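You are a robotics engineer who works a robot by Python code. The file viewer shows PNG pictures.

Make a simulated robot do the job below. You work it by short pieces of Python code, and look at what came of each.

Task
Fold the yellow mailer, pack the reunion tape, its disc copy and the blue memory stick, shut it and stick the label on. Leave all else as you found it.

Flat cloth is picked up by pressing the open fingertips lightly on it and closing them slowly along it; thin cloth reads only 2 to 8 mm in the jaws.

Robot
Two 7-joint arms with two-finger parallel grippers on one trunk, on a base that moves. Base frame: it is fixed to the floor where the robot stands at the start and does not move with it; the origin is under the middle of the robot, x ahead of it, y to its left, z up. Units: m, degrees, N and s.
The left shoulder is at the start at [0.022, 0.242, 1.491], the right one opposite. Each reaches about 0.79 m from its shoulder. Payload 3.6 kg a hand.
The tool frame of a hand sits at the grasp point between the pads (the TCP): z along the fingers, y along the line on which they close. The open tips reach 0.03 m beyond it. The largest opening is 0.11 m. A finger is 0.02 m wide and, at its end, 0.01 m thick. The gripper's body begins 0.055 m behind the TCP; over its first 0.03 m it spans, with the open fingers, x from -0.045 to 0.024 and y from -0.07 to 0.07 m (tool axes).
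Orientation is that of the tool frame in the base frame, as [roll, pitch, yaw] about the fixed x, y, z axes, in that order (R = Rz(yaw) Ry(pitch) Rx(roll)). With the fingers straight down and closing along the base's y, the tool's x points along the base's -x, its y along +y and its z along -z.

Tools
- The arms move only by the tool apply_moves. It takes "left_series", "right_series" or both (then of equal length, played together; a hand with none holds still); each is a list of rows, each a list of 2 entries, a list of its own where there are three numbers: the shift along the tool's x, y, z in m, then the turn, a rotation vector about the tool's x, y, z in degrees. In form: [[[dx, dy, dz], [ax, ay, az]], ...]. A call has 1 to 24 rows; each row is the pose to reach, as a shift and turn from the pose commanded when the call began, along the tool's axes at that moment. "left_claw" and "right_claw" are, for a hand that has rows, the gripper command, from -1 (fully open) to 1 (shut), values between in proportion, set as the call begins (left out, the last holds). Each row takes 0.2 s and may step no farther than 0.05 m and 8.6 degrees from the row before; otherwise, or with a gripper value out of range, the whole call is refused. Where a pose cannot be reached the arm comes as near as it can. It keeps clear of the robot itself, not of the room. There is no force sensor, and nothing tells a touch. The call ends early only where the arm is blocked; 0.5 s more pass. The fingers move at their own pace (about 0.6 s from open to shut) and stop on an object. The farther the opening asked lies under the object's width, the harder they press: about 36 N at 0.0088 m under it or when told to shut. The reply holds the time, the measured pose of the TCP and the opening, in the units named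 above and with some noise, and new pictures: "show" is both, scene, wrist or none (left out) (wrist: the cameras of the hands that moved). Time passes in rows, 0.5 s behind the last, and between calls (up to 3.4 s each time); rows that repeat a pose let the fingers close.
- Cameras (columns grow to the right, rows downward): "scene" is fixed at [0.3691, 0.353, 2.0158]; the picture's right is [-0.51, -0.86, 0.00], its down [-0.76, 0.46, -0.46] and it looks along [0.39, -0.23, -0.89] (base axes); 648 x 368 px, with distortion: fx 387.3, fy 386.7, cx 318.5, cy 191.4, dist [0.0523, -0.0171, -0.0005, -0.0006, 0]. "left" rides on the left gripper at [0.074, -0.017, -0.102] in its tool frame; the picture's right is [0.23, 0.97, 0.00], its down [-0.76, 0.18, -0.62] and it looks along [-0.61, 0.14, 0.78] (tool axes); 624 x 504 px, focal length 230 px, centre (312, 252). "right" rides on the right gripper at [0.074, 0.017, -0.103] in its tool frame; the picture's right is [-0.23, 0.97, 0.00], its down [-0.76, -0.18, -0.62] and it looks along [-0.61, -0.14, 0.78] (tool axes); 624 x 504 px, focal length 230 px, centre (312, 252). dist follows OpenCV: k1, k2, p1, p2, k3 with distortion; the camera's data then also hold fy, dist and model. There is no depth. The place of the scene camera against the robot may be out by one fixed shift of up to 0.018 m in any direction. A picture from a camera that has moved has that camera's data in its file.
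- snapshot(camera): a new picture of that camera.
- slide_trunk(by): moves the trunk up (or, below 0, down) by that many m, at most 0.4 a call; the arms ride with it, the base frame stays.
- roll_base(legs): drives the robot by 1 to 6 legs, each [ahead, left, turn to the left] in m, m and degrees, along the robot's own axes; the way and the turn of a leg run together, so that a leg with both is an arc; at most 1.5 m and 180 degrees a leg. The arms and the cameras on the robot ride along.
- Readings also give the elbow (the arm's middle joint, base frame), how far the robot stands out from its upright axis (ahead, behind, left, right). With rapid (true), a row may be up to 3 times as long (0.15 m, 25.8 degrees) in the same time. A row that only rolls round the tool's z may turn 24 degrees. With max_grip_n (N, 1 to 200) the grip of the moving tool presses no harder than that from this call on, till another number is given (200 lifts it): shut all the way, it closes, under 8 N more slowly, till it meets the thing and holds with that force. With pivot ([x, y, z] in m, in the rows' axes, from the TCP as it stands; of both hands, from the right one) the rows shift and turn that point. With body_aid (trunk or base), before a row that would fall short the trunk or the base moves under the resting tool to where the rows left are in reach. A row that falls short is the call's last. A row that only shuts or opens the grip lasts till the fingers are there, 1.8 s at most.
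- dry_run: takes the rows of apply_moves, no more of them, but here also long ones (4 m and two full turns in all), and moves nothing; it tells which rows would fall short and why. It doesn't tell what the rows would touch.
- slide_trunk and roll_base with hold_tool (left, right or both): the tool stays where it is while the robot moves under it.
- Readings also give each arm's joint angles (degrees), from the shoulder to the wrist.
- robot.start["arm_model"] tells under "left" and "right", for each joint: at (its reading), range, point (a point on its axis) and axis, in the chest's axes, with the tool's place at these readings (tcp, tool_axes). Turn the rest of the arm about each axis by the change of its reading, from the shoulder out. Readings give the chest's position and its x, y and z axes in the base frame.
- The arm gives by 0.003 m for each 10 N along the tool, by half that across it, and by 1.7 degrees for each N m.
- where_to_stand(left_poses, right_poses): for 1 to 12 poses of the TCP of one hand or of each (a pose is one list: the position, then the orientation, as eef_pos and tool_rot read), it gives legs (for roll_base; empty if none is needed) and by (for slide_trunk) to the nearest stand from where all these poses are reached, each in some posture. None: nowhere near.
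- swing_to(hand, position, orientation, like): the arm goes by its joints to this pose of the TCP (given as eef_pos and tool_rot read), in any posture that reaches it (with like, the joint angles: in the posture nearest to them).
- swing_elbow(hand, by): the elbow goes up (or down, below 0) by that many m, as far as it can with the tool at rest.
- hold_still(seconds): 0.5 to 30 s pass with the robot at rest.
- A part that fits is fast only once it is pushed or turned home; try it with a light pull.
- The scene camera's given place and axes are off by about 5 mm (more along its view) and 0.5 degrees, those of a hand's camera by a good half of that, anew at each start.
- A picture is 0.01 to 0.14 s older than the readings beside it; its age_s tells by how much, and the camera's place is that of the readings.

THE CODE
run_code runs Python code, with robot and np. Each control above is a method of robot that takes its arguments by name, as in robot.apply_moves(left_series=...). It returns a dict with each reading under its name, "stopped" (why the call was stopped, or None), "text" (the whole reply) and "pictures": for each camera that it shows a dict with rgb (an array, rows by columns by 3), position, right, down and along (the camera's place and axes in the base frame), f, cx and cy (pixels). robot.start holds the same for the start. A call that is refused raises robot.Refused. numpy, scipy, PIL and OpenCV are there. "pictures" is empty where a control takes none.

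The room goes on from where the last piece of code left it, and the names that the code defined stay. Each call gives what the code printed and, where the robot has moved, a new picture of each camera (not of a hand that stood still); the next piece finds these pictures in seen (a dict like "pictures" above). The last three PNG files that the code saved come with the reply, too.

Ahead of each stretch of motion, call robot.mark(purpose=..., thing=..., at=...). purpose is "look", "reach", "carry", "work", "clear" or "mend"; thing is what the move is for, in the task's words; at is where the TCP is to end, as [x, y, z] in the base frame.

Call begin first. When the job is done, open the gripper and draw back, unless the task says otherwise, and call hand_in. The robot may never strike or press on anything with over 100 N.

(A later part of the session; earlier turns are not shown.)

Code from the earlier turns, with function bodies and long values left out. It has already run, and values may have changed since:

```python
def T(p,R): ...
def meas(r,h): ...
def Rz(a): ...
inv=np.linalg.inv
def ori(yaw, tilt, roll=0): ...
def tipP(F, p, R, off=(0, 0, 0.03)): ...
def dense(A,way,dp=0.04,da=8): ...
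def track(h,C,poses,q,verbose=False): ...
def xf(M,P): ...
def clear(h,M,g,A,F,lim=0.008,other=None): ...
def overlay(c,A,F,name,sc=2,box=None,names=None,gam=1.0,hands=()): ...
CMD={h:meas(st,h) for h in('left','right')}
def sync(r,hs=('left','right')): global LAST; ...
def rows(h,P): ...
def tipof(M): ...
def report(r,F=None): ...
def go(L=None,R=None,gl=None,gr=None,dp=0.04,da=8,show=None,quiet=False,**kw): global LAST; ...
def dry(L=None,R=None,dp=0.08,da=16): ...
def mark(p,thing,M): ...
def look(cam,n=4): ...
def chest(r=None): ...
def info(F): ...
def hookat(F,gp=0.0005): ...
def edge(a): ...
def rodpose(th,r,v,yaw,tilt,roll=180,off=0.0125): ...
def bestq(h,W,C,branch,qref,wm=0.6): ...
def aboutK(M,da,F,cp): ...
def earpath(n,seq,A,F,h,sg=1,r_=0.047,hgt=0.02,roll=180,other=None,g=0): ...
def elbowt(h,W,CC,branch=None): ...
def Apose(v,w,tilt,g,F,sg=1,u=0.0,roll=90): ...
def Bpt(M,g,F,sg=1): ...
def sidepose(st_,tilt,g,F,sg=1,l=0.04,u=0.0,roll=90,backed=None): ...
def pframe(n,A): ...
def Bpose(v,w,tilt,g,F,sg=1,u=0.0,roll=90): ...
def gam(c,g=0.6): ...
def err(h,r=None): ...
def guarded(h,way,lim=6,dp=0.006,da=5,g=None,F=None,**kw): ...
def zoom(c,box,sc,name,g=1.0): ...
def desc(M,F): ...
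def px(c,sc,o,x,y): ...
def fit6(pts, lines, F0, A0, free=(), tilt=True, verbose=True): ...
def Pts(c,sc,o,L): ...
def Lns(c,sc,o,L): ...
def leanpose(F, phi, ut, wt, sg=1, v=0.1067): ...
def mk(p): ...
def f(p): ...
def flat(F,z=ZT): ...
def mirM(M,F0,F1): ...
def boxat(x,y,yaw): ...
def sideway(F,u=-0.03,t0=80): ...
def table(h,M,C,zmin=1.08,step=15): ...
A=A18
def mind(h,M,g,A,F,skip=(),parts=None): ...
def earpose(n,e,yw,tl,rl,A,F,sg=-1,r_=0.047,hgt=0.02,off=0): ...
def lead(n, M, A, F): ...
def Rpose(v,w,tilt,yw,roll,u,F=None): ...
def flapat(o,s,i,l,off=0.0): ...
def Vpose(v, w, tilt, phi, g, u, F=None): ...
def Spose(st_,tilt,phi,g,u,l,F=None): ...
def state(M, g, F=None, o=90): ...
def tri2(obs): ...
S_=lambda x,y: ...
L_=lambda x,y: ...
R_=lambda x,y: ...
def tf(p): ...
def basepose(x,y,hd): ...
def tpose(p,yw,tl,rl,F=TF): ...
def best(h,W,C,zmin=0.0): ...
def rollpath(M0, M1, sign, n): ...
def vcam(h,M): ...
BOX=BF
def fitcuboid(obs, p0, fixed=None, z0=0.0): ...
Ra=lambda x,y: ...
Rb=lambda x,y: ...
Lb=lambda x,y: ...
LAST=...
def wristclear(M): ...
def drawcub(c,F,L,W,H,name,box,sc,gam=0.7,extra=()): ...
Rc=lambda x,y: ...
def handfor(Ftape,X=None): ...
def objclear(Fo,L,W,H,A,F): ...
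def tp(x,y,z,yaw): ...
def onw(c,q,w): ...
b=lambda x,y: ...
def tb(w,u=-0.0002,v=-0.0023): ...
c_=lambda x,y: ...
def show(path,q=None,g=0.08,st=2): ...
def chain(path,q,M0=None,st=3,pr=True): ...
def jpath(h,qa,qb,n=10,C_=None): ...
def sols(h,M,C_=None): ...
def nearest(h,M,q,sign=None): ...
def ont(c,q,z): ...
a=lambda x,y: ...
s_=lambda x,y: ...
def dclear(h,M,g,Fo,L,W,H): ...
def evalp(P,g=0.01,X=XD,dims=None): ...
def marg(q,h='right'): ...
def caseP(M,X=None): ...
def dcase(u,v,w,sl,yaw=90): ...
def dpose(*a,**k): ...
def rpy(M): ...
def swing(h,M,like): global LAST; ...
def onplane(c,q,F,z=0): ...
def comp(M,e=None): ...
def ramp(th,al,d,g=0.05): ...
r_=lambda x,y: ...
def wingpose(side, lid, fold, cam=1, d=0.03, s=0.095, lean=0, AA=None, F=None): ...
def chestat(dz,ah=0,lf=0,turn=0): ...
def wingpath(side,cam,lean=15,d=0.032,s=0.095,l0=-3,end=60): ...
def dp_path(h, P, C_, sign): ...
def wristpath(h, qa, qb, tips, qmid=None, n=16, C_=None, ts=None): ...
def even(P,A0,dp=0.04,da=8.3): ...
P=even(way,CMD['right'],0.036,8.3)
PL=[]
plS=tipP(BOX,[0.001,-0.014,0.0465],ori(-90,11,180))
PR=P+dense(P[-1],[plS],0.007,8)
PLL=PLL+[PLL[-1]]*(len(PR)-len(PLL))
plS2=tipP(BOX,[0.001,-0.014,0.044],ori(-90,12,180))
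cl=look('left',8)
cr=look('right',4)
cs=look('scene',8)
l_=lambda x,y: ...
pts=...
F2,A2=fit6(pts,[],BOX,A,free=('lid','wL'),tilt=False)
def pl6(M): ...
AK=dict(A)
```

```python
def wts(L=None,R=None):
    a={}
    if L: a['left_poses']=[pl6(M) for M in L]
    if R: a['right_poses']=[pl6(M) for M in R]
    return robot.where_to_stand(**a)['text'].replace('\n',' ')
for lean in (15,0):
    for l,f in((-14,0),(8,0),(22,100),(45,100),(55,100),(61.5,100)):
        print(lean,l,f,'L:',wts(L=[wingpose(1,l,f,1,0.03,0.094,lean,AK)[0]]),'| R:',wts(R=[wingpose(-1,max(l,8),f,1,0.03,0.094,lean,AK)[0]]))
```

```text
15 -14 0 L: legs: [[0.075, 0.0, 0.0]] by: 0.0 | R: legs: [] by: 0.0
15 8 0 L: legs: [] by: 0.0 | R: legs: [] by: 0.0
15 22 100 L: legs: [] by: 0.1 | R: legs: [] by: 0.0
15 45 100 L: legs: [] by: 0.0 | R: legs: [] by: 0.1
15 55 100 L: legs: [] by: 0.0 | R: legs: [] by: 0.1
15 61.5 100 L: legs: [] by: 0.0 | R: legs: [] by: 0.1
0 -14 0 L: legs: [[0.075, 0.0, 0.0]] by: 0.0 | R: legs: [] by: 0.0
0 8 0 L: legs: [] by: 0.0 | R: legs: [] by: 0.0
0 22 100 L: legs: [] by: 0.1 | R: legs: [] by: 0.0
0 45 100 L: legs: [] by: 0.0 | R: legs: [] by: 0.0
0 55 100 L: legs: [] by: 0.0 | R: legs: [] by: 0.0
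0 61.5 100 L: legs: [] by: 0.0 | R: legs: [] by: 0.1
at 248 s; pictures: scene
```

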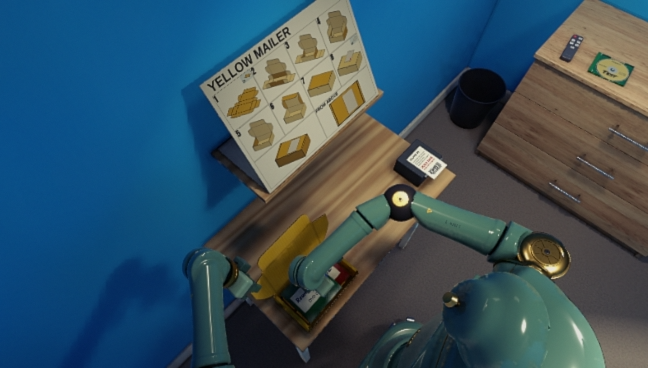

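```python
r=robot.slide_trunk(by=0.16,hold_tool='left');print(r['text']);sync(r,('right',));report(r)
C=chest();print(desc(meas(r,'right'),BOX),desc(meas(r,'left'),BOX))
cl=look('left',8);cr=look('right',8);overlay(cl,A2,F2,'l.png',4.2,(180,60,420,300),gam=0.6);overlay(cr,A,BOX,'r.png',1.8,gam=0.7)
```

```text
t: 251.3
left_eef_pos: [0.678, 0.3783, 1.0413]
left_tool_rot: [-169.3, 14.8, 109.6]
left_width: 0.035
left_joint angles: [83.7, 24.5, -99.5, 50.3, 138.6, -93.5, -39.4]
left_elbow: [0.4154, 0.4458, 1.2959]
right_eef_pos: [0.6241, 0.2019, 1.0368]
right_tool_rot: [-179.9, -11.5, -73.3]
right_width: 0.0353
right_joint angles: [81.6, -7.8, -99.1, 62.0, 115.1, -108.6, 17.1]
right_elbow: [0.5784, -0.0437, 1.284]
trunk travel left (down, up): [-0.46, 0.303]
robot x, y, heading: [0.2093, 0.0213, 17.5]
stands out: [0.652, 0.291, 0.413, 0.302]
chest position: [0.2235, 0.0255, 1.3462]
chest axes: [[0.953, 0.2999, -0.0432], [-0.3002, 0.9539, -0.0002], [0.0411, 0.0132, 0.9991]]
left tip [0.0992 0.1394 0.2085] err mm [ 2.  -1.6 -1. ] deg 0.2 w 0.035 q [  84.   24. -100.   50.  139.  -94.  -39.] elb t 0.31 z 1.30
right tip [ 0.0018 -0.0121  0.2031] err mm [0. 0. 0.] deg 0.0 w 0.0353 q [  82.   -8.  -99.   62.  115. -109.   17.] elb t -0.21 z 1.28
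t 251.3 stopped None
tip [ 0.002 -0.012  0.203] tilt 12 head -90 xaxis [-0.   -0.98  0.2 ] tip [0.099 0.139 0.209] tilt 18 head -124 xaxis [-0.05  0.97 -0.26]
at 251 s; pictures: scene, right, l.png, r.png
```

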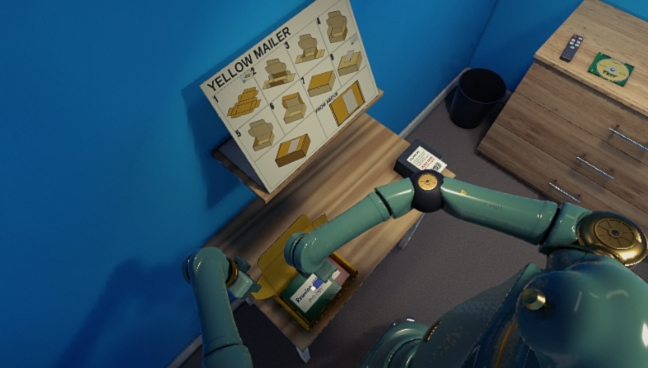

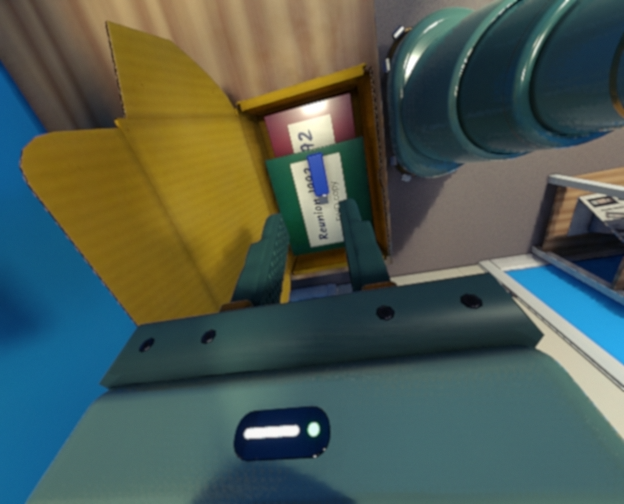

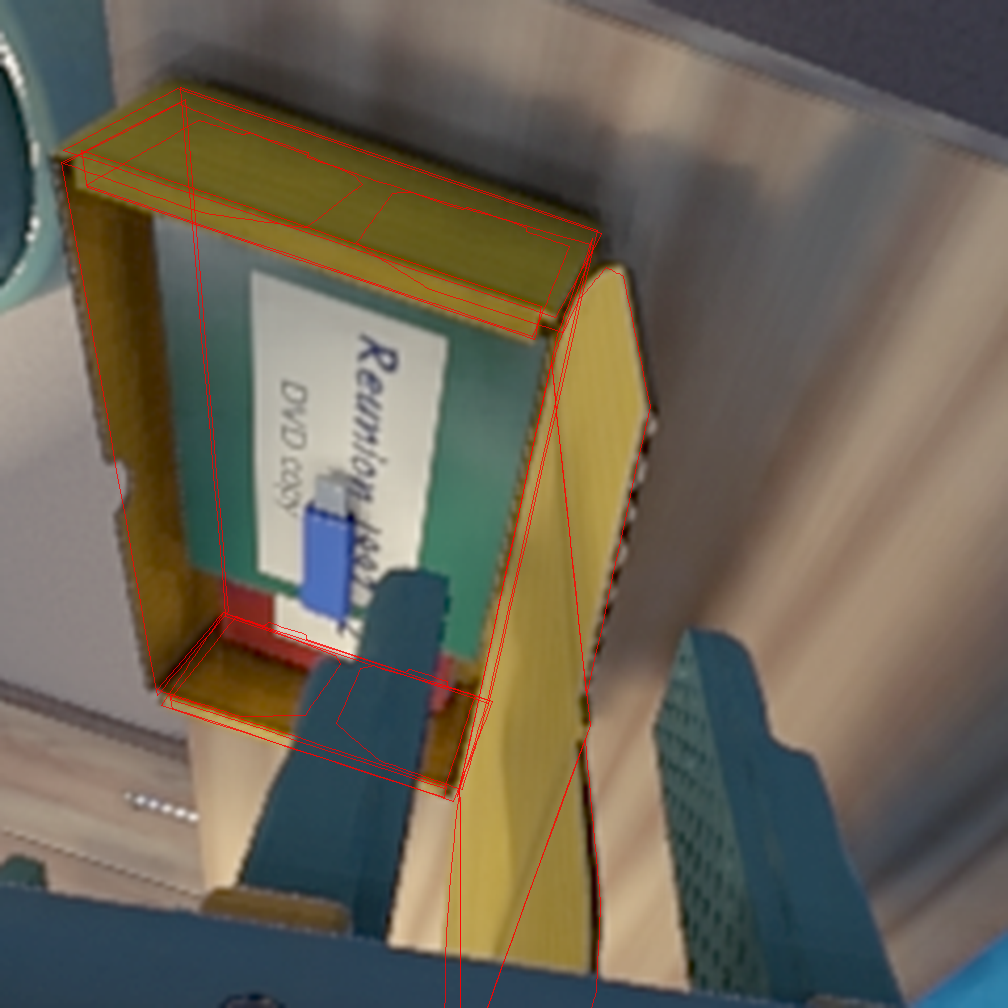

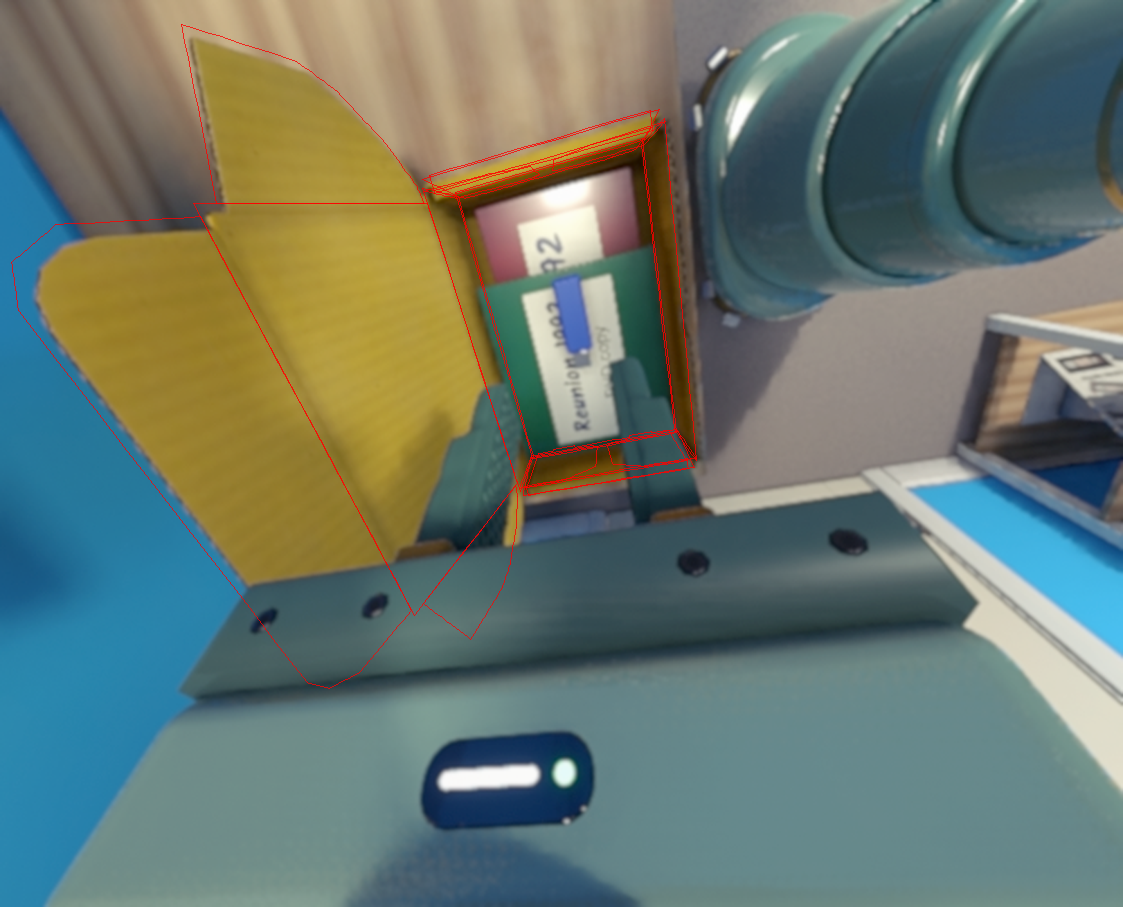

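```python
zoom(cr,(0,0,260,330),3.2,'a.png',0.6);zoom(cr,(220,40,420,300),4,'b.png',0.6)
```

```text
at 251 s; pictures: a.png, b.png
```

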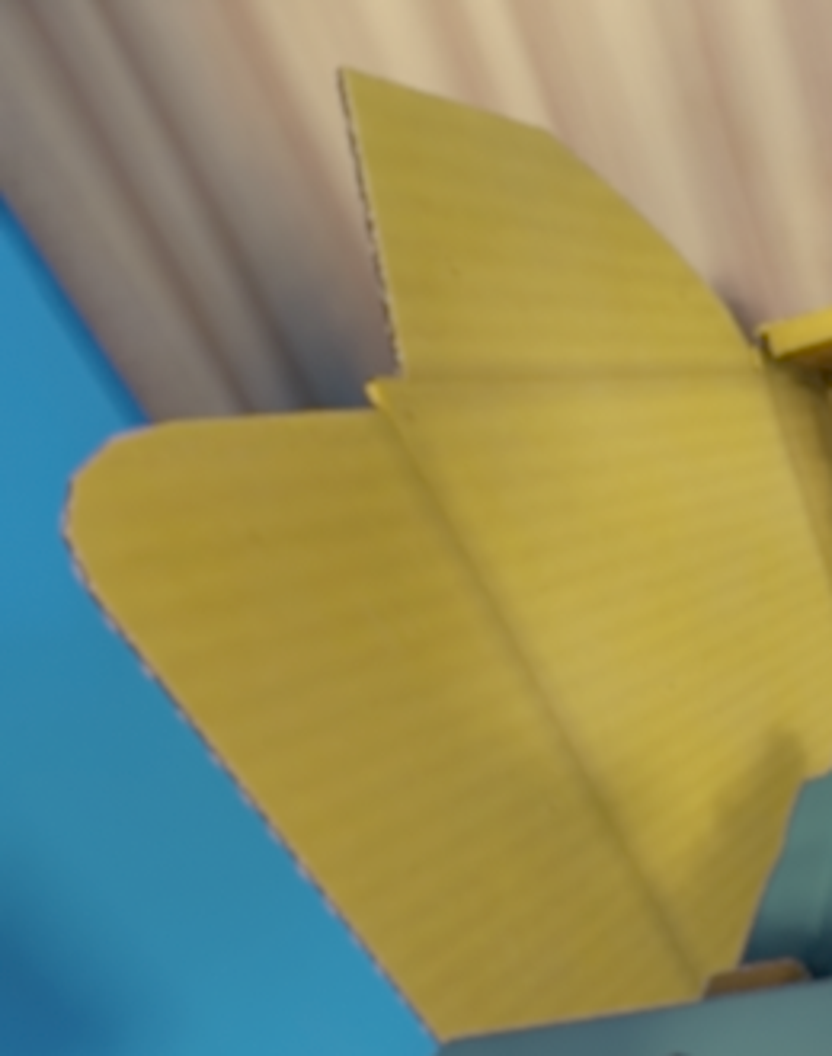

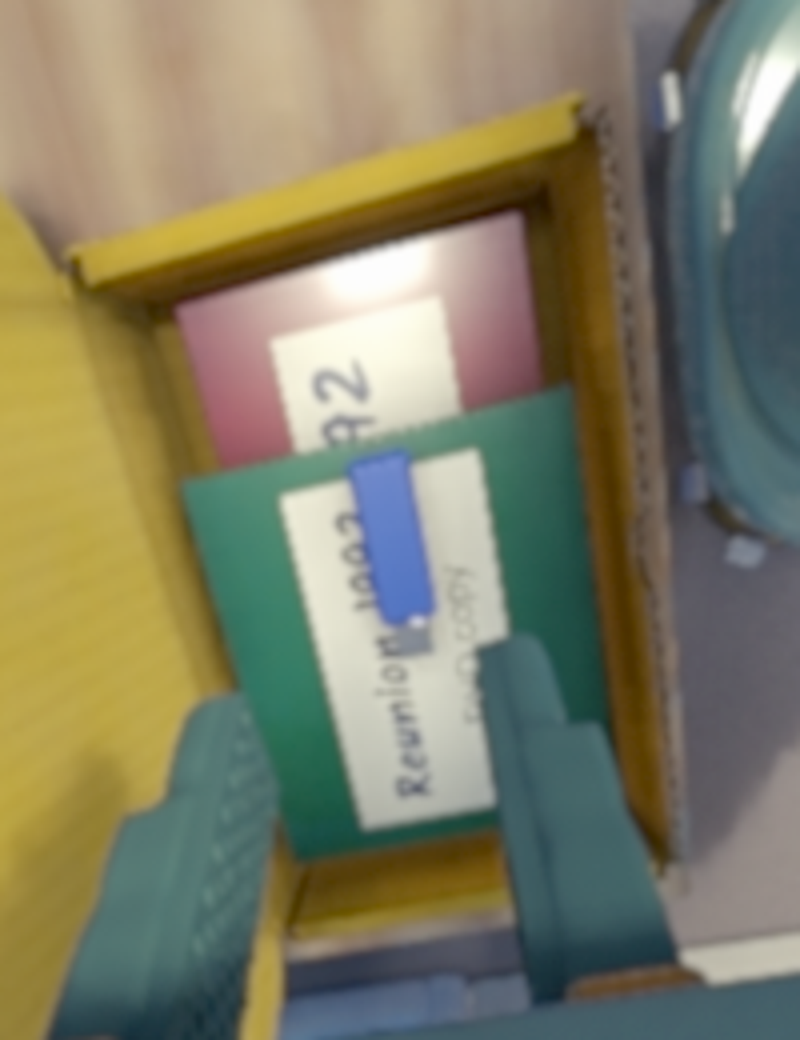

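```python
a=lambda x,y:px(cr,3.2,(0,0),x,y);b=lambda x,y:px(cr,4,(220,40),x,y)
pts=[(cr,b(68,247),'oR',(0.0685,-0.173,-0.0015)),(cr,b(582,92),'oR',(-0.0685,-0.173,-0.0015)),(cr,b(87,292),'sR',(0.064,-0.1835,-0.0015)),(cr,b(577,140),'sR',(-0.064,-0.1835,-0.0015)),
     (cr,b(292,928),'sL',(0.064,0.1835,-0.0015)),(cr,a(345,67),'wR',(0.235,-0.152,0.001)),(cr,a(405,372),'wR',(0.254,-0.099,0.001))]
lns=[(cr,a(400,440),'lid',(0.262,-0.09,0.001),(0.262,0.09,0.001)),(cr,a(695,985),'lid',(0.262,-0.09,0.001),(0.262,0.09,0.001)),(cr,a(600,374),'lid',(0.14,-0.099,0.001),(0.25,-0.099,0.001))]
F3,A3=fit6(pts,lns,BOX,A,free=('lid','K'),tilt=False)
G=F3@pframe('lid',A3)
for n,q in[('wing tip',(345,67)),('wing root',(405,372)),('wing',(548,132)),('wing',(640,215)),('wing',(715,292)),('wing',(755,350)),('lid corner',(368,387)),('tuck root',(380,408)),('t',(160,423)),('t',(110,440)),('t',(72,480)),('t',(68,525)),('t',(250,800)),('t',(440,1038)),('crease',(400,440)),('crease',(695,985)),('hinge',(770,380)),('hinge',(825,570))]:
    print(n,xf(inv(G),onplane(cr,a(*q),G,0.001))[0].round(4))
```

```text
shift mm [-1.   2.8 -0. ] yaw/rx/ry [0.47 0.   0.  ] {'lid': -15.4, 'K': 88.1} res [-1.8 -0.2  0.9 -1.4  1.  -0.8 -0.9  1.5  0.6 -0.4 -0.2 -1.4  0.9  2.1 -0.1 -0.8  0.1]
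wing tip [ 0.2354 -0.1512  0.001 ]
wing root [ 0.2539 -0.1002  0.001 ]
wing [ 0.1894 -0.1505  0.001 ]
wing [ 0.1673 -0.137   0.001 ]
wing [ 0.1459 -0.1205  0.001 ]
wing [ 0.1353 -0.1051  0.001 ]
lid corner [ 0.2625 -0.0977  0.001 ]
tuck root [ 0.2624 -0.0941  0.001 ]
t [ 0.2967 -0.0936  0.001 ]
t [ 0.3038 -0.0917  0.001 ]
t [ 0.3108 -0.087   0.001 ]
t [ 0.3144 -0.0813  0.001 ]
t [ 0.3172 -0.0374  0.001 ]
t [0.3163 0.0177 0.001 ]
crease [ 0.2619 -0.0883  0.001 ]
crease [0.2613 0.0528 0.001 ]
hinge [ 0.1324 -0.0963  0.001 ]
hinge [ 0.1367 -0.0344  0.001 ]
at 251 s; pictures: none, as the robot has not moved
```

```python
AK=dict(A);AK['K']=87.5
LEAN=13;DD,SS_=0.03,0.094
def wp(side,lid,fold,F=None,d=DD,s=SS_,lean=LEAN,K=None):
    AA=dict(AK)
    if K is not None: AA['K']=K
    return wingpose(side,lid,fold,1,d,s,lean,AA,F)[0]
def mixo(Mp,Mo): return T(tipof(Mp)-0.03*Mo[:3,2],Mo[:3,:3])
L1=mixo(wp(1,-14.8,0,F2),wp(1,-4,0,F2));L2=wp(1,7,0,F2)
R1=mixo(wp(-1,15,0,F3,d=0.044,s=0.152),wp(-1,7,0,F3));R2=wp(-1,7,0,F3,d=0.042,s=0.146);R3=wp(-1,7,0,F3)
ks=[(7+13*t,100*t) for t in np.linspace(0,1,8)[1:]]+[(x,100) for x in np.linspace(27,62,6)]
LP=[L1,L2,L2]+[wp(1,l,f) for l,f in ks];RP_=[R1,R2,R3]+[wp(-1,l,f) for l,f in ks]
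for h,P_ in(('left',LP),('right',RP_)):
    Q,w=track(h,C,dense(CMD[h],P_,0.03,7),LAST[h+'_joint angles']);print(h,round(w,4));print(Q[::4].round().astype(int).tolist(),Q[-1].round())
for i,(l,f) in enumerate([(7,0)]+ks):
    AA=dict(AK);AA.update(lid=l,wL=f,wR=f);print(round(l),round(f),clear('left',LP[i+2],0.003,AA,BOX,lim=0.006),clear('right',RP_[i+2],0.003,AA,BOX,lim=0.006,other=('left',LP[i+2],0.003)))
print(robot.dry_run(left_series=rows('left',LP),right_series=rows('right',RP_))['text'])
```

```text
left 0.0
[[81, 24, -100, 52, 134, -88, -41], [81, 37, -104, 81, 108, -65, -30], [81, 42, -107, 95, 89, -58, 7], [78, 43, -106, 102, 74, -60, 40], [74, 43, -103, 107, 63, -67, 70], [69, 40, -100, 110, 57, -78, 97], [65, 37, -97, 110, 55, -88, 122], [49, 36, -106, 109, 8, -96, 147]] [  41.   31. -109.   97.  -10. -101.  160.]
right 0.0
[[81, 1, -97, 72, 111, -104, 16], [74, 30, -85, 92, 101, -86, -4], [69, 25, -86, 81, 94, -79, -6], [67, 28, -87, 91, 82, -77, 22], [64, 28, -87, 97, 71, -81, 50], [60, 26, -86, 101, 63, -88, 77], [56, 22, -85, 101, 58, -97, 102], [52, 17, -82, 99, 55, -106, 124], [42, 17, -98, 98, 13, -106, 144]] [  38.   13. -105.   86.   -4. -107.  156.]
7 0 ['wL/tip- -1'] ['wR/tip- -2']
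9 14 ['wL/tip+ -1'] ['wR/tip- -2']
11 29 ['wL/tip+ -1'] ['wR/tip- -1']
13 43 ['wL/tip+ -1'] ['wR/tip- -1']
14 57 ['wL/tip+ -1'] ['wR/tip- -2']
16 71 ['wL/tip+ -2'] ['wR/tip- -1']
18 86 ['tuck/body 6', 'wL/tip+ -1'] ['tuck/body 6', 'wR/tip- -2']
20 100 ['tuck/body -4', 'wL/tip+ -2'] ['tuck/body -4', 'wR/tip- -1', 'HAND body/body 31']
27 100 ['tuck/body -4', 'wL/tip+ -2'] ['tuck/body -4', 'wR/tip- -1', 'HAND body/body 31']
34 100 ['tuck/body -4', 'wL/tip+ -2'] ['tuck/body -4', 'wR/tip- -1', 'HAND body/body 31']
41 100 ['tuck/body -4', 'wL/tip+ -1'] ['tuck/body -4', 'wR/tip- -1', 'HAND body/body 31']
48 100 ['tuck/body -4', 'wL/tip+ -2'] ['tuck/body -4', 'wR/tip- -1', 'HAND body/body 31']
55 100 ['tuck/body -4', 'wL/tip+ -2'] ['tuck/body -4', 'wR/tip- -1', 'HAND body/body 31']
62 100 ['tuck/body -4', 'wL/tip+ -1'] ['tuck/body -4', 'wR/tip- -2', 'HAND body/body 31']
every row is in reach
at 251 s; pictures: scene
```

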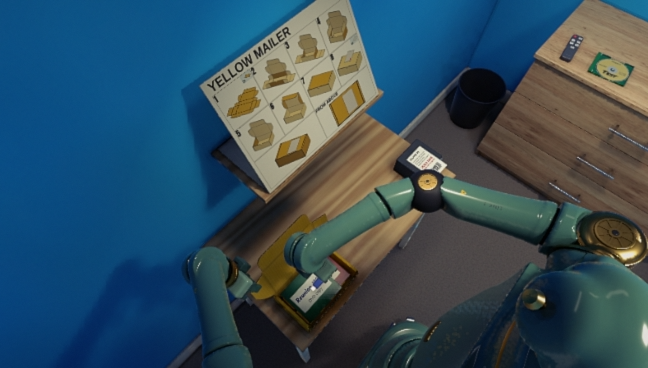

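```python
LEAN=14;DD=0.032
def wp(side,lid,fold,F=None,d=None,s=None,lean=None,K=None):
    AA=dict(AK)
    if K is not None: AA['K']=K
    return wingpose(side,lid,fold,1,DD if d is None else d,SS_ if s is None else s,LEAN if lean is None else lean,AA,F)[0]
L1=mixo(wp(1,-14.8,0,F2),wp(1,-5,0,F2));L0=mixo(wp(1,-13.5,0,F2,d=0.04,s=0.13),wp(1,-6,0,F2))
R1=mixo(wp(-1,15,0,F3,d=0.044,s=0.152),wp(-1,7,0,F3))
print(desc(L0,BOX),desc(L1,BOX),desc(R1,BOX),clear('left',L1,0.035,A2,F2,lim=0.012),[clear('right',M,0.035,A3,F3,lim=0.02) for M in dense(CMD['right'],[R1])])
mark('reach','yellow mailer lid wings',L1)
eL=np.array([0.002,-0.0016,-0.001])
r=go(L=[comp(L0,eL),comp(L1,eL)],R=[R1],gl=0.035,gr=0.035,dp=0.026)
cl=look('left',6);overlay(cl,A2,F2,'l.png',3.4,(160,0,460,310),gam=0.6)
```

```text
tip [0.107 0.141 0.187] tilt 16 head -120 xaxis [-0.04  0.97 -0.24] tip [0.1   0.133 0.152] tilt 16 head -117 xaxis [-0.04  0.97 -0.24] tip [ 0.036 -0.14   0.21 ] tilt 15 head 73 xaxis [ 0.03 -0.97 -0.24] ['wL/tip+ 10'] [[], [], [], []]
left tip [0.1016 0.1327 0.1524] err mm [ 4.  -2.3 -0.6] deg 0.3 w 0.035 q [ 78.  22. -99.  48. 131. -84. -44.] elb t 0.29 z 1.27
right tip [ 0.0354 -0.1418  0.2115] err mm [-0.7 -1.9  1.4] deg 0.6 w 0.0353 q [ 74.  31. -85.  92. 101. -85.  -5.] elb t -0.42 z 1.26
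t 253.1 stopped None
at 253 s; pictures: scene, right, left, l.png
```

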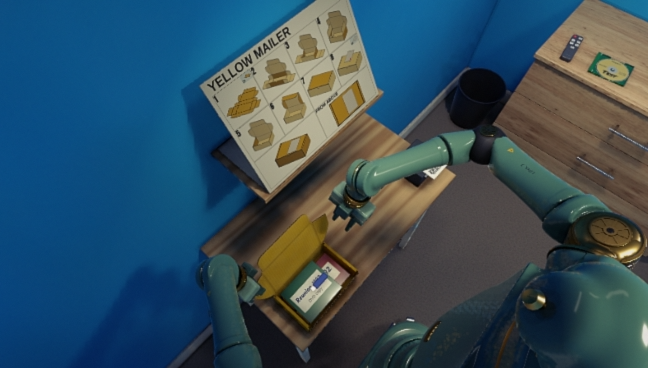

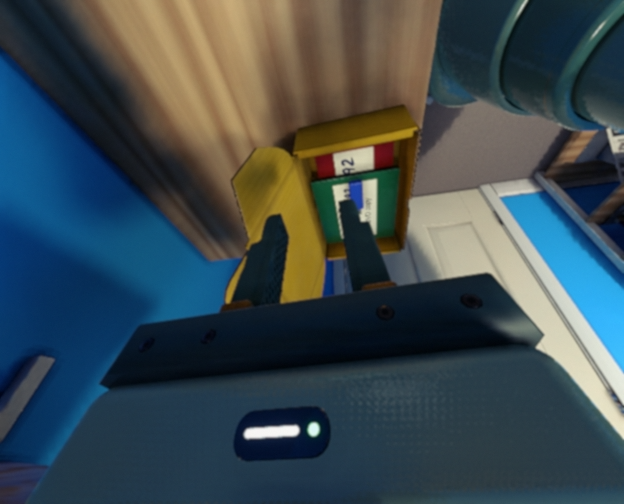

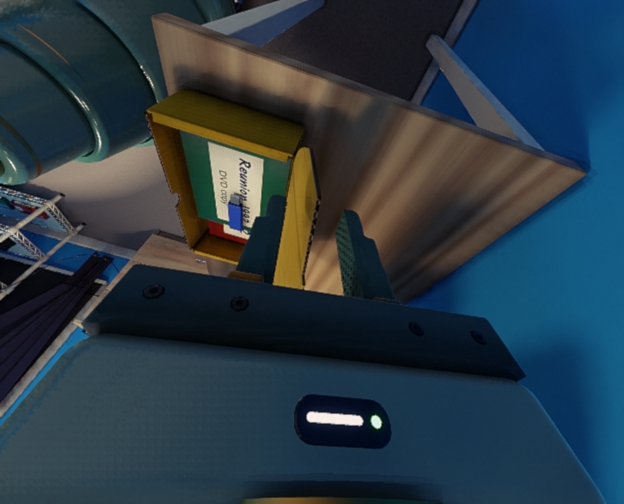

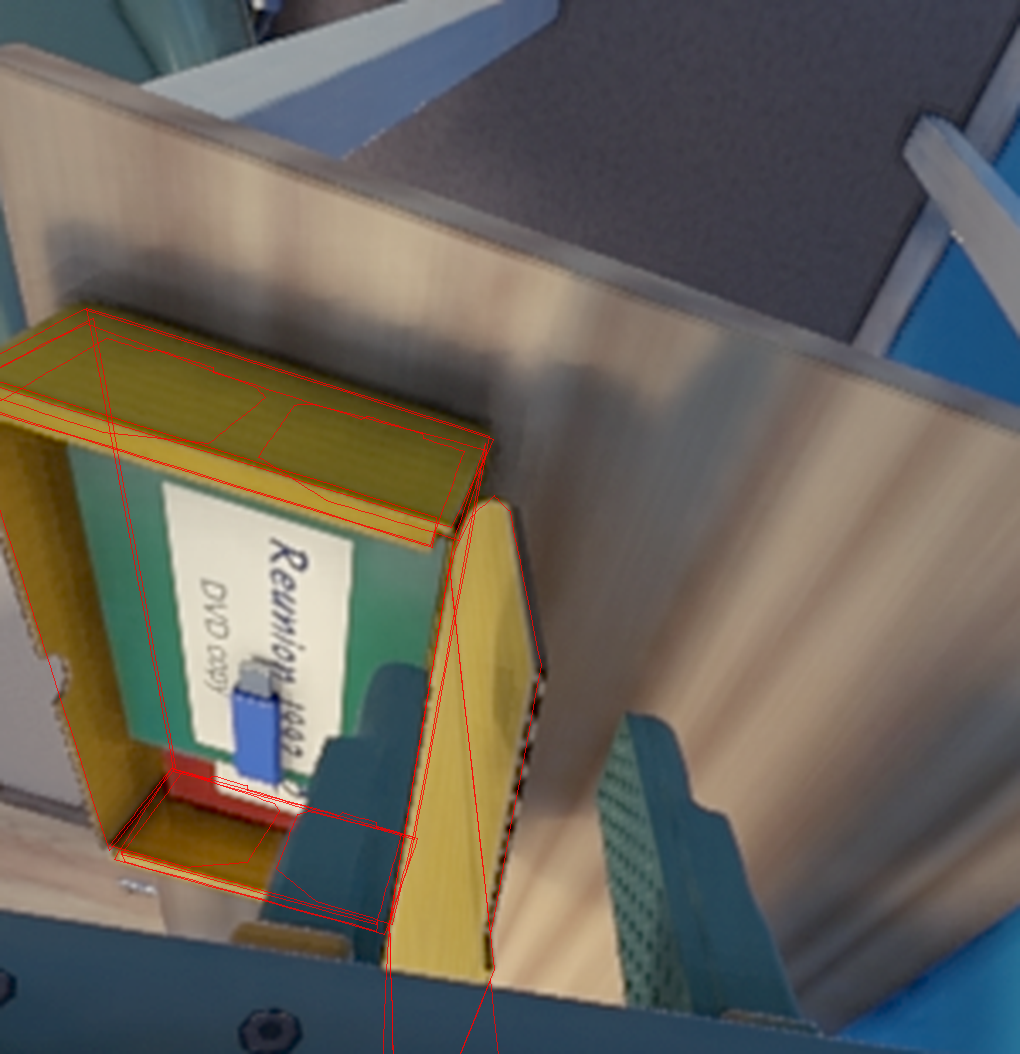

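```python
eL=np.array([0.003,-0.002,-0.0008]);eR=np.array([0.0,-0.001,0.0])
Lp=[comp(mixo(wp(1,l,0,F2),wp(1,lo,0,F2)),eL+[0.003*t,0,0]) for l,lo,t in((-8,-2,0.4),(0,2.5,0.8),(7,7,1))]
R2=wp(-1,8.5,0,F3,d=0.044,s=0.146)
mark('work','yellow mailer lid',Lp[-1])
r=go(L=Lp,R=[comp(R2,eR)],gl=0.011,dp=0.009)
cl=look('left',6);cr=look('right',6)
A4=dict(AK);A4['lid']=7
overlay(cl,A4,F2,'l.png',3.2,(140,0,460,310),gam=0.6);overlay(cr,A4,F3,'r.png',3.6,(200,60,480,320),gam=0.6)
```

```text
left tip [0.0581 0.1336 0.1544] err mm [-0.2 -1.4 -2. ] deg 0.3 w 0.0112 q [  81.   38. -106.   83.  108.  -63.  -30.] elb t 0.37 z 1.29
right tip [ 0.054  -0.1375  0.2061] err mm [ 0.3  1.3 -0.9] deg 0.7 w 0.0353 q [ 73.  29. -84.  87. 101. -84.  -8.] elb t -0.40 z 1.26
t 254.7 stopped None
at 255 s; pictures: scene, right, left, l.png, r.png
```

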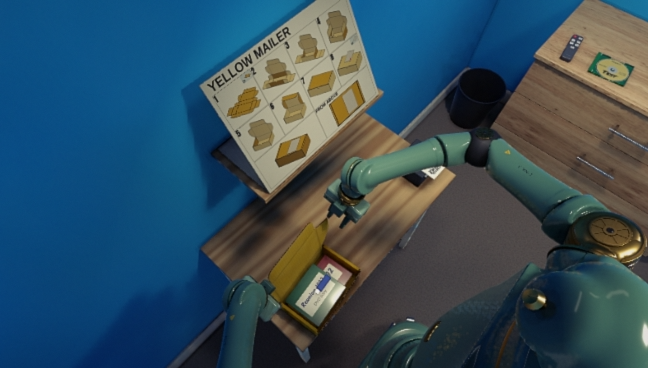

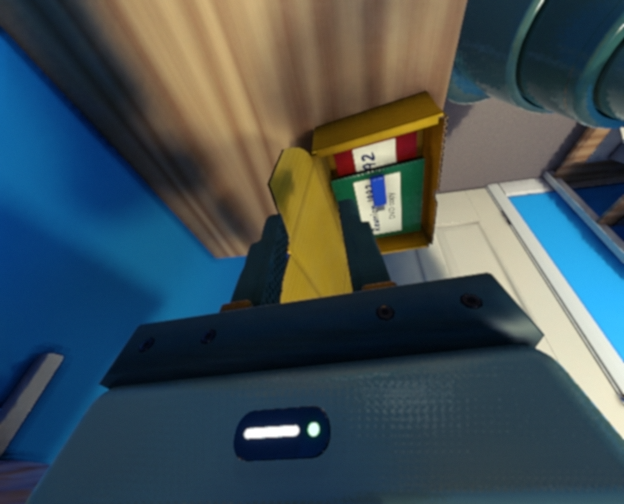

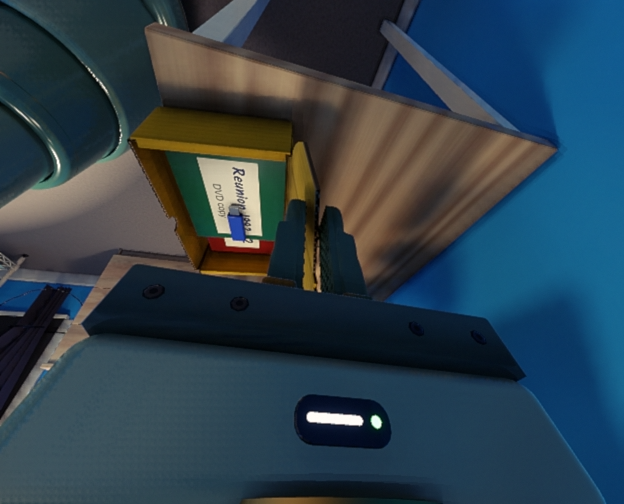

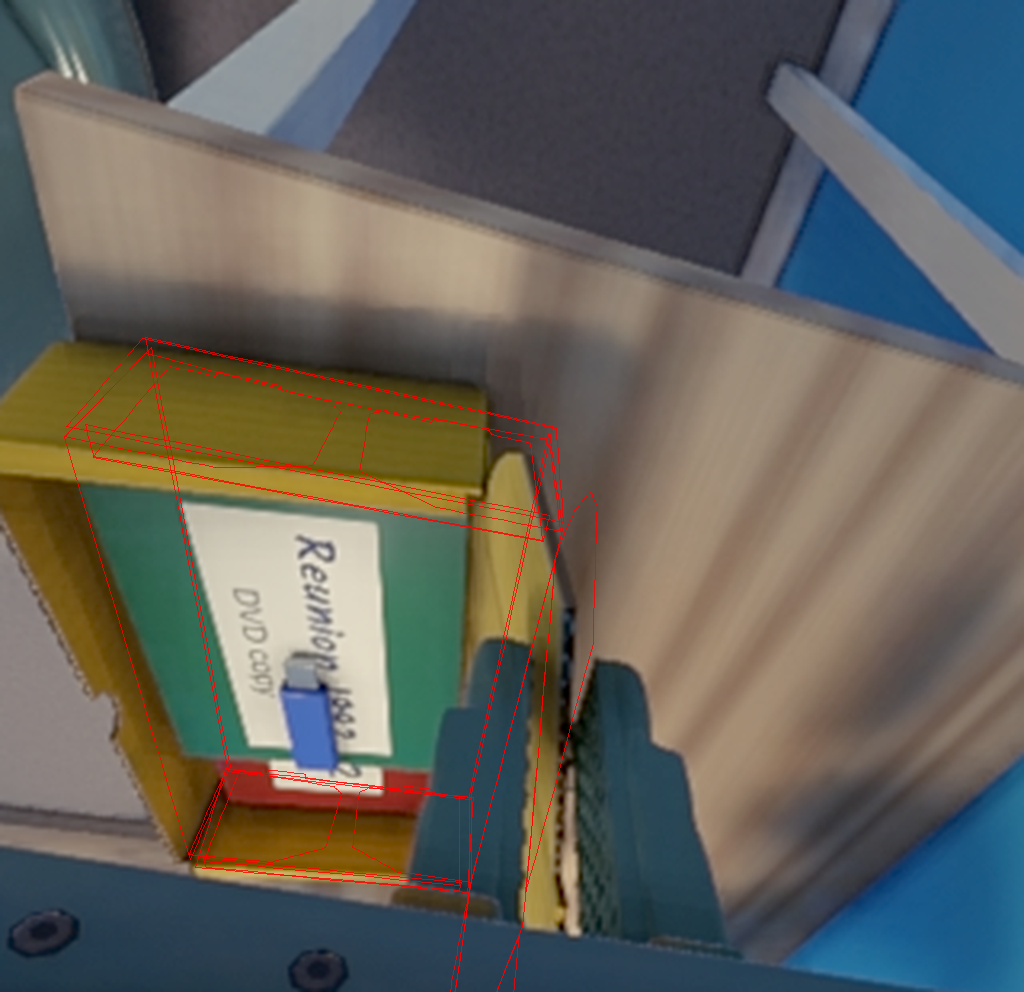

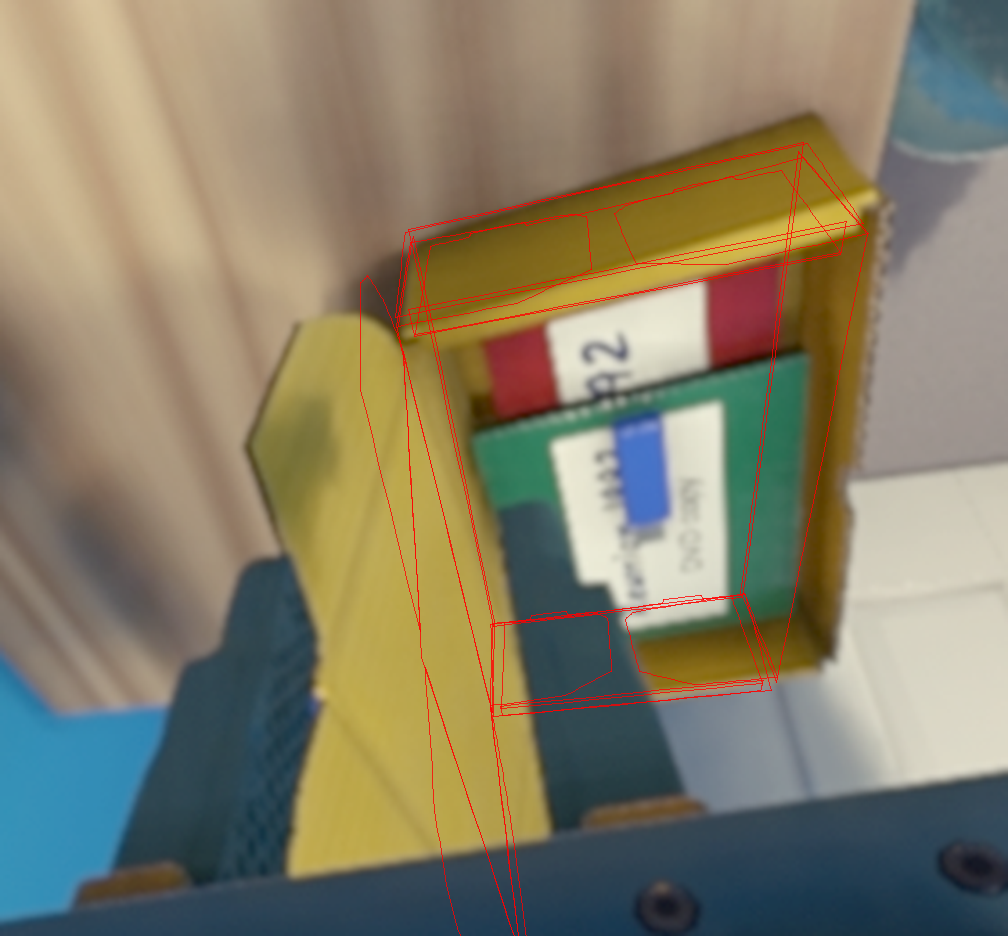

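```python
cl=look('left',8);cr=look('right',8);zoom(cl,(115,85,365,300),4.4,'l.png',0.6);zoom(cr,(255,80,465,310),4.4,'r.png',0.6)
```

```text
at 255 s; pictures: l.png, r.png
```

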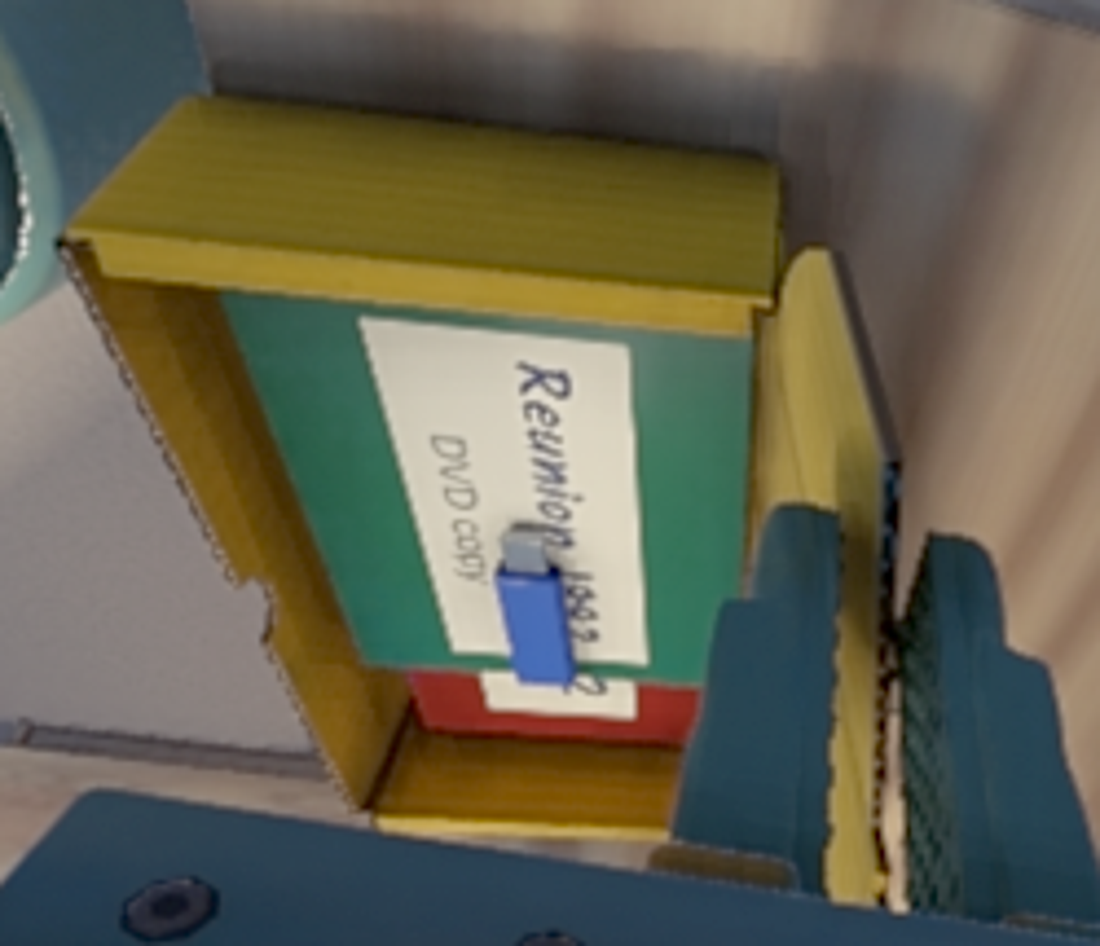

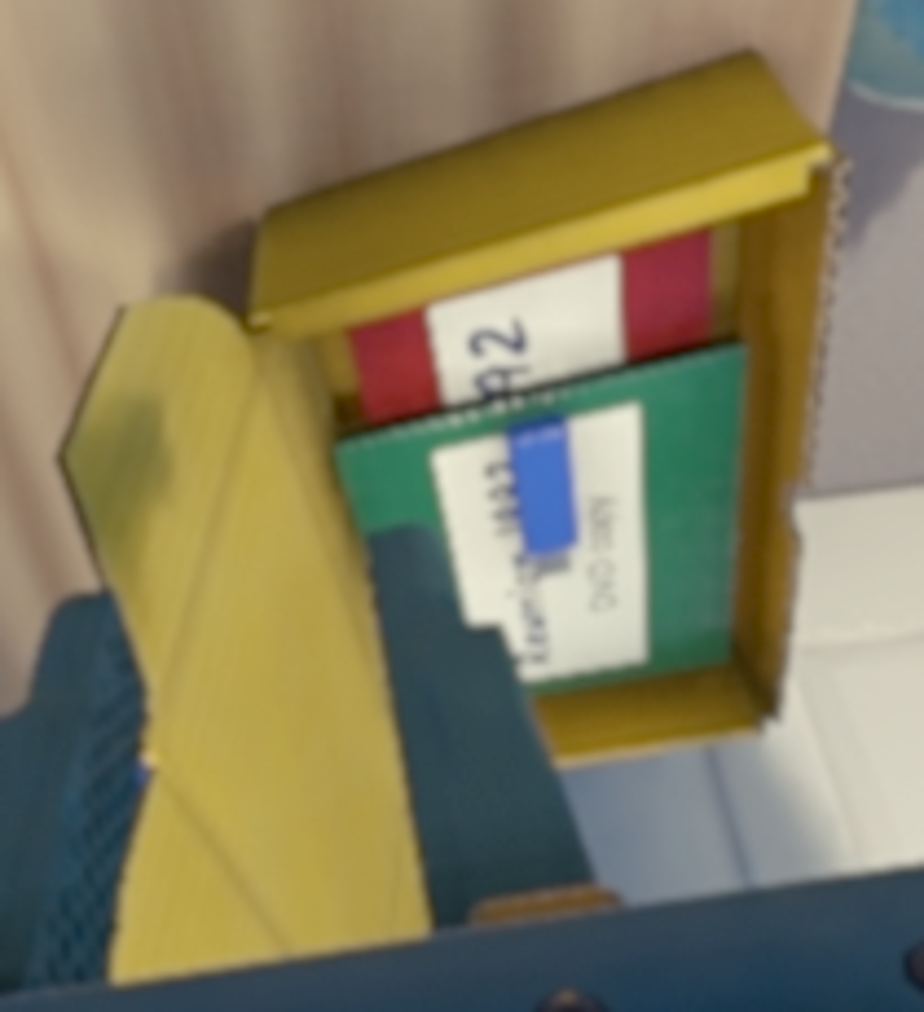

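```python
l_=lambda x,y:px(cl,4.4,(115,85),x,y);r_=lambda x,y:px(cr,4.4,(255,80),x,y)
ptsL=[(cl,l_(190,98),'oL',(-0.0685,0.11,-0.0015)),(cl,l_(778,162),'oL',(0.0685,0.11,-0.0015)),(cl,l_(65,235),'oL',(-0.0685,0.173,-0.0015)),(cl,l_(772,300),'oL',(0.0685,0.173,-0.0015)),
      (cl,l_(103,275),'sL',(-0.064,0.1835,-0.0015)),(cl,l_(752,337),'sL',(0.064,0.1835,-0.0015)),(cl,l_(378,818),'sR',(-0.064,-0.1835,-0.0015)),(cl,l_(893,463),'wL',(0.235,0.152,0)),(cl,l_(828,252),'wL',(0.19,0.151,0.001)),(cl,l_(878,870),'wL',(0.254,0.1,0))]
ptsR=[(cr,r_(752,50),'oR',(-0.0685,-0.11,-0.0015)),(cr,r_(265,215),'oR',(0.0685,-0.11,-0.0015)),(cr,r_(832,148),'oR',(-0.0685,-0.173,-0.0015)),(cr,r_(248,320),'oR',(0.0685,-0.173,-0.0015)),(cr,r_(808,195),'sR',(-0.064,-0.1835,-0.0015)),
      (cr,r_(762,722),'sL',(-0.064,0.1835,-0.0015)),(cr,r_(63,455),'wR',(0.235,-0.1515,0)),(cr,r_(125,308),'wR',(0.19,-0.151,0)),(cr,r_(150,757),'lid',(0.2625,-0.098,0.0))]
Ai=dict(AK);Ai.update(lid=-5,K=88.5)
FL,AL=fit6(ptsL,[],BOX@T([-0.01,0,0],Rz(7)),Ai,free=('lid','wL'),tilt=False);info(FL)
FR,AR=fit6(ptsR,[],BOX@T([-0.01,0,0],Rz(7)),Ai,free=('lid','wR'),tilt=False);info(FR)
for h,F_,A_,n in(('left',FL,AL,'wL'),('right',FR,AR,'wR')):
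    G=F_@pframe(n,A_);print(h,desc(meas(LAST,h),G))
overlay(cl,AL,FL,'l.png',4.4,(115,85,365,300),gam=0.6);overlay(cr,AR,FR,'r.png',4.4,(255,80,465,310),gam=0.6)
```

```text
shift mm [-1.3 -0.2  0. ] yaw/rx/ry [-0.91  0.   -0.  ] {'lid': -8.4, 'wL': -0.0} res [  0.8   0.4  -0.1   1.8   0.5  -3.   -0.7  -1.    2.9   1.2  -1.4   1.4  -0.6  -0.2   0.7  -0.4  -0.8   4.4  -1.4 -10.4]
yaw 22.9 centre in table frame [ 0.0838 -0.1653  0.0013]
shift mm [-4.   1.9  0. ] yaw/rx/ry [-0.7  0.  -0. ] {'lid': -8.0, 'wR': -2.1} res [ 1.  -0.5 -0.2 -1.1 -0.8 -1.4  1.1 -1.1 -1.1  0.8 -0.8  0.7 -0.4  0.4  0.9  1.5  0.2 -0.1]
yaw 23.1 centre in table frame [ 0.0808 -0.1636  0.0013]
left tip [0.224 0.126 0.001] tilt 77 head -166 xaxis [-0.21  0.97 -0.15]
right tip [ 0.27  -0.144  0.04 ] tilt 74 head 167 xaxis [-0.24 -0.97  0.07]
at 255 s; pictures: l.png, r.png
```

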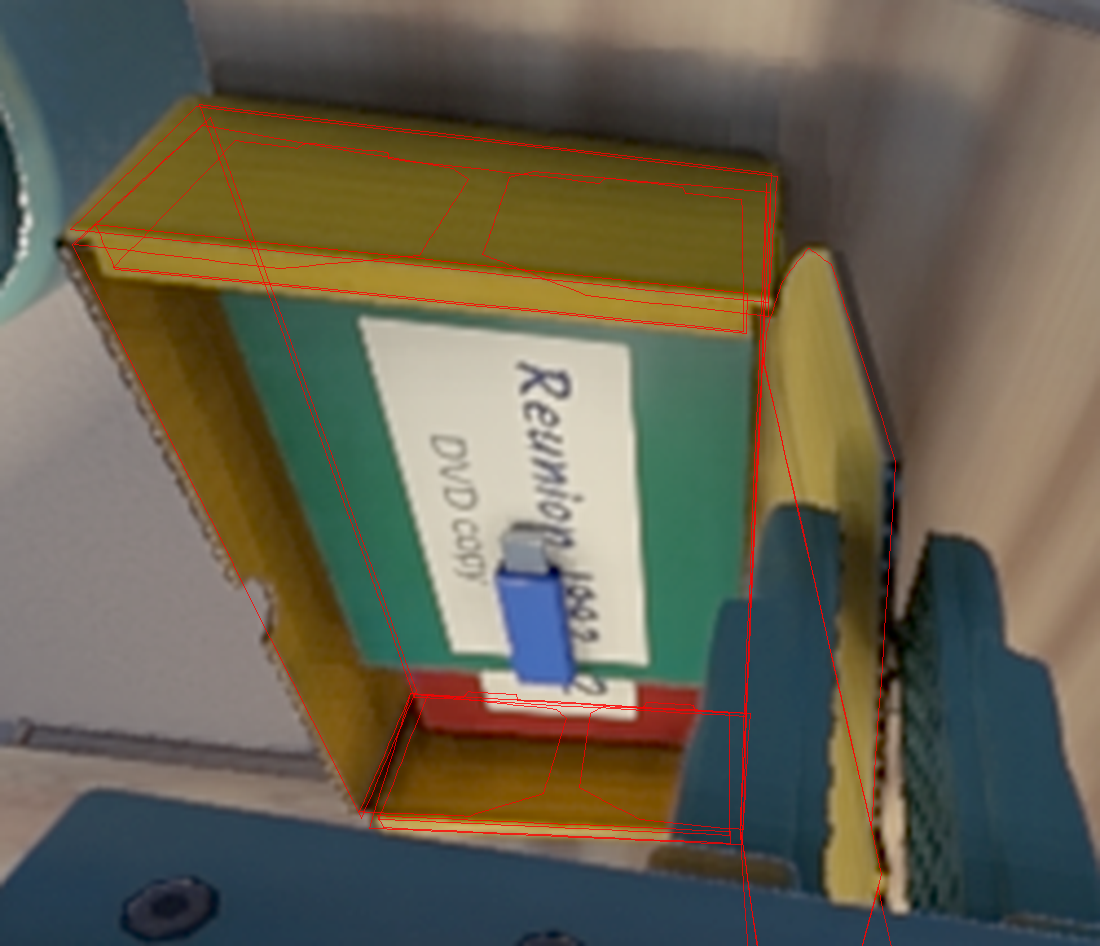

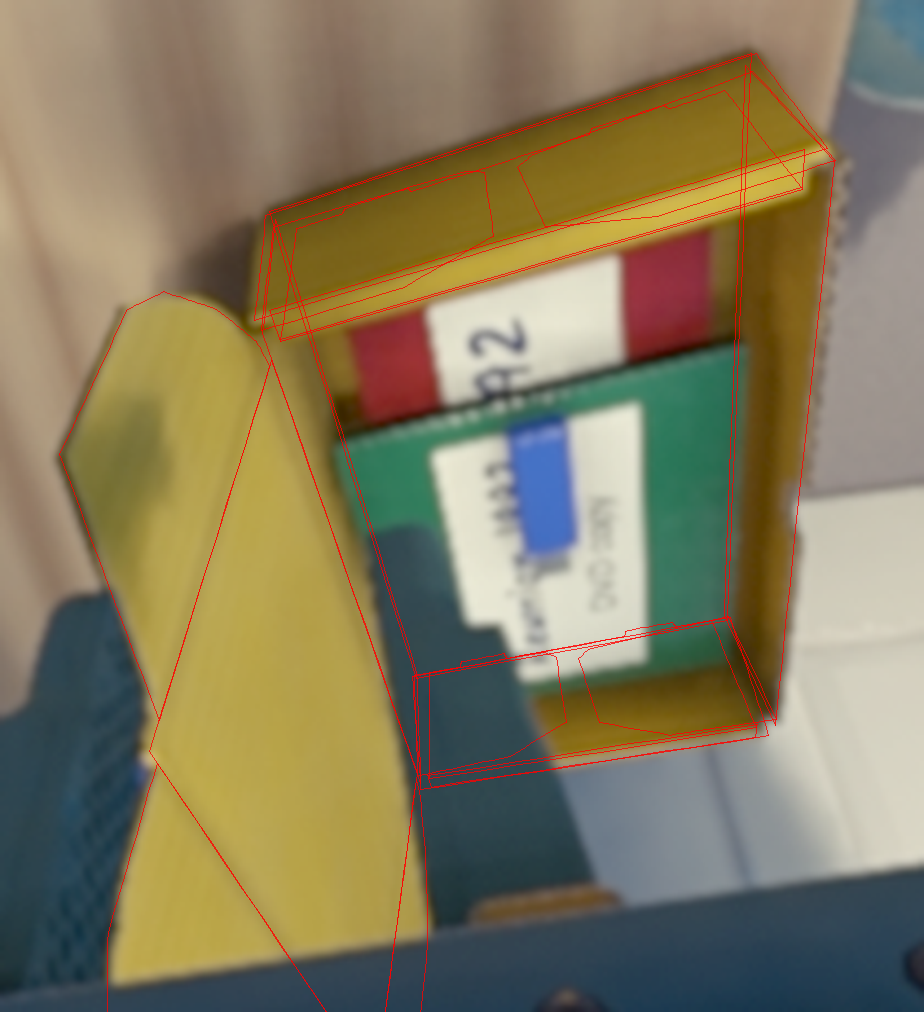

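```python
AK['K']=88.5
La1=wp(1,-9.2,0,FL);print(desc(La1,BOX),desc(CMD['left'],BOX));dry(L=[La1])
eL=np.array([0.002,-0.0016,-0.0012])
mark('mend','yellow mailer',wp(1,5,0,F2))
r=go(L=[comp(La1,eL)],da=6,quiet=True)
r=go(L=[CMD['left']],gl=0.0,max_grip_n=15)
cl=look('left',6);AA=dict(AL);AA['lid']=-9.2;overlay(cl,AA,FL,'l.png',3.2,(110,30,430,310),gam=0.6)
print(desc(meas(r,'left'),FL@pframe('wL',AA)))
```

```text
tip [0.06  0.139 0.155] tilt 18 head -121 xaxis [-0.15  0.96 -0.24] tip [0.058 0.135 0.156] tilt 15 head -72 xaxis [ 0.01  0.97 -0.24]
2 rows: every row is in reach
left tip [0.0579 0.139  0.1529] err mm [ 0.4 -1.5 -2.8] deg 0.4 w 0.0023 q [  80.   31. -103.   65.  130.  -80.  -32.] elb t 0.34 z 1.28
right tip [ 0.0541 -0.1376  0.206 ] err mm [ 0.5  1.1 -1. ] deg 0.7 w 0.0353 q [ 73.  29. -84.  87. 100. -84.  -8.] elb t -0.40 z 1.26
t 256.7 stopped None
tip [0.222 0.131 0.001] tilt 90 head -166 xaxis [-0.24  0.97  0.  ]
at 257 s; pictures: scene, left, l.png
```

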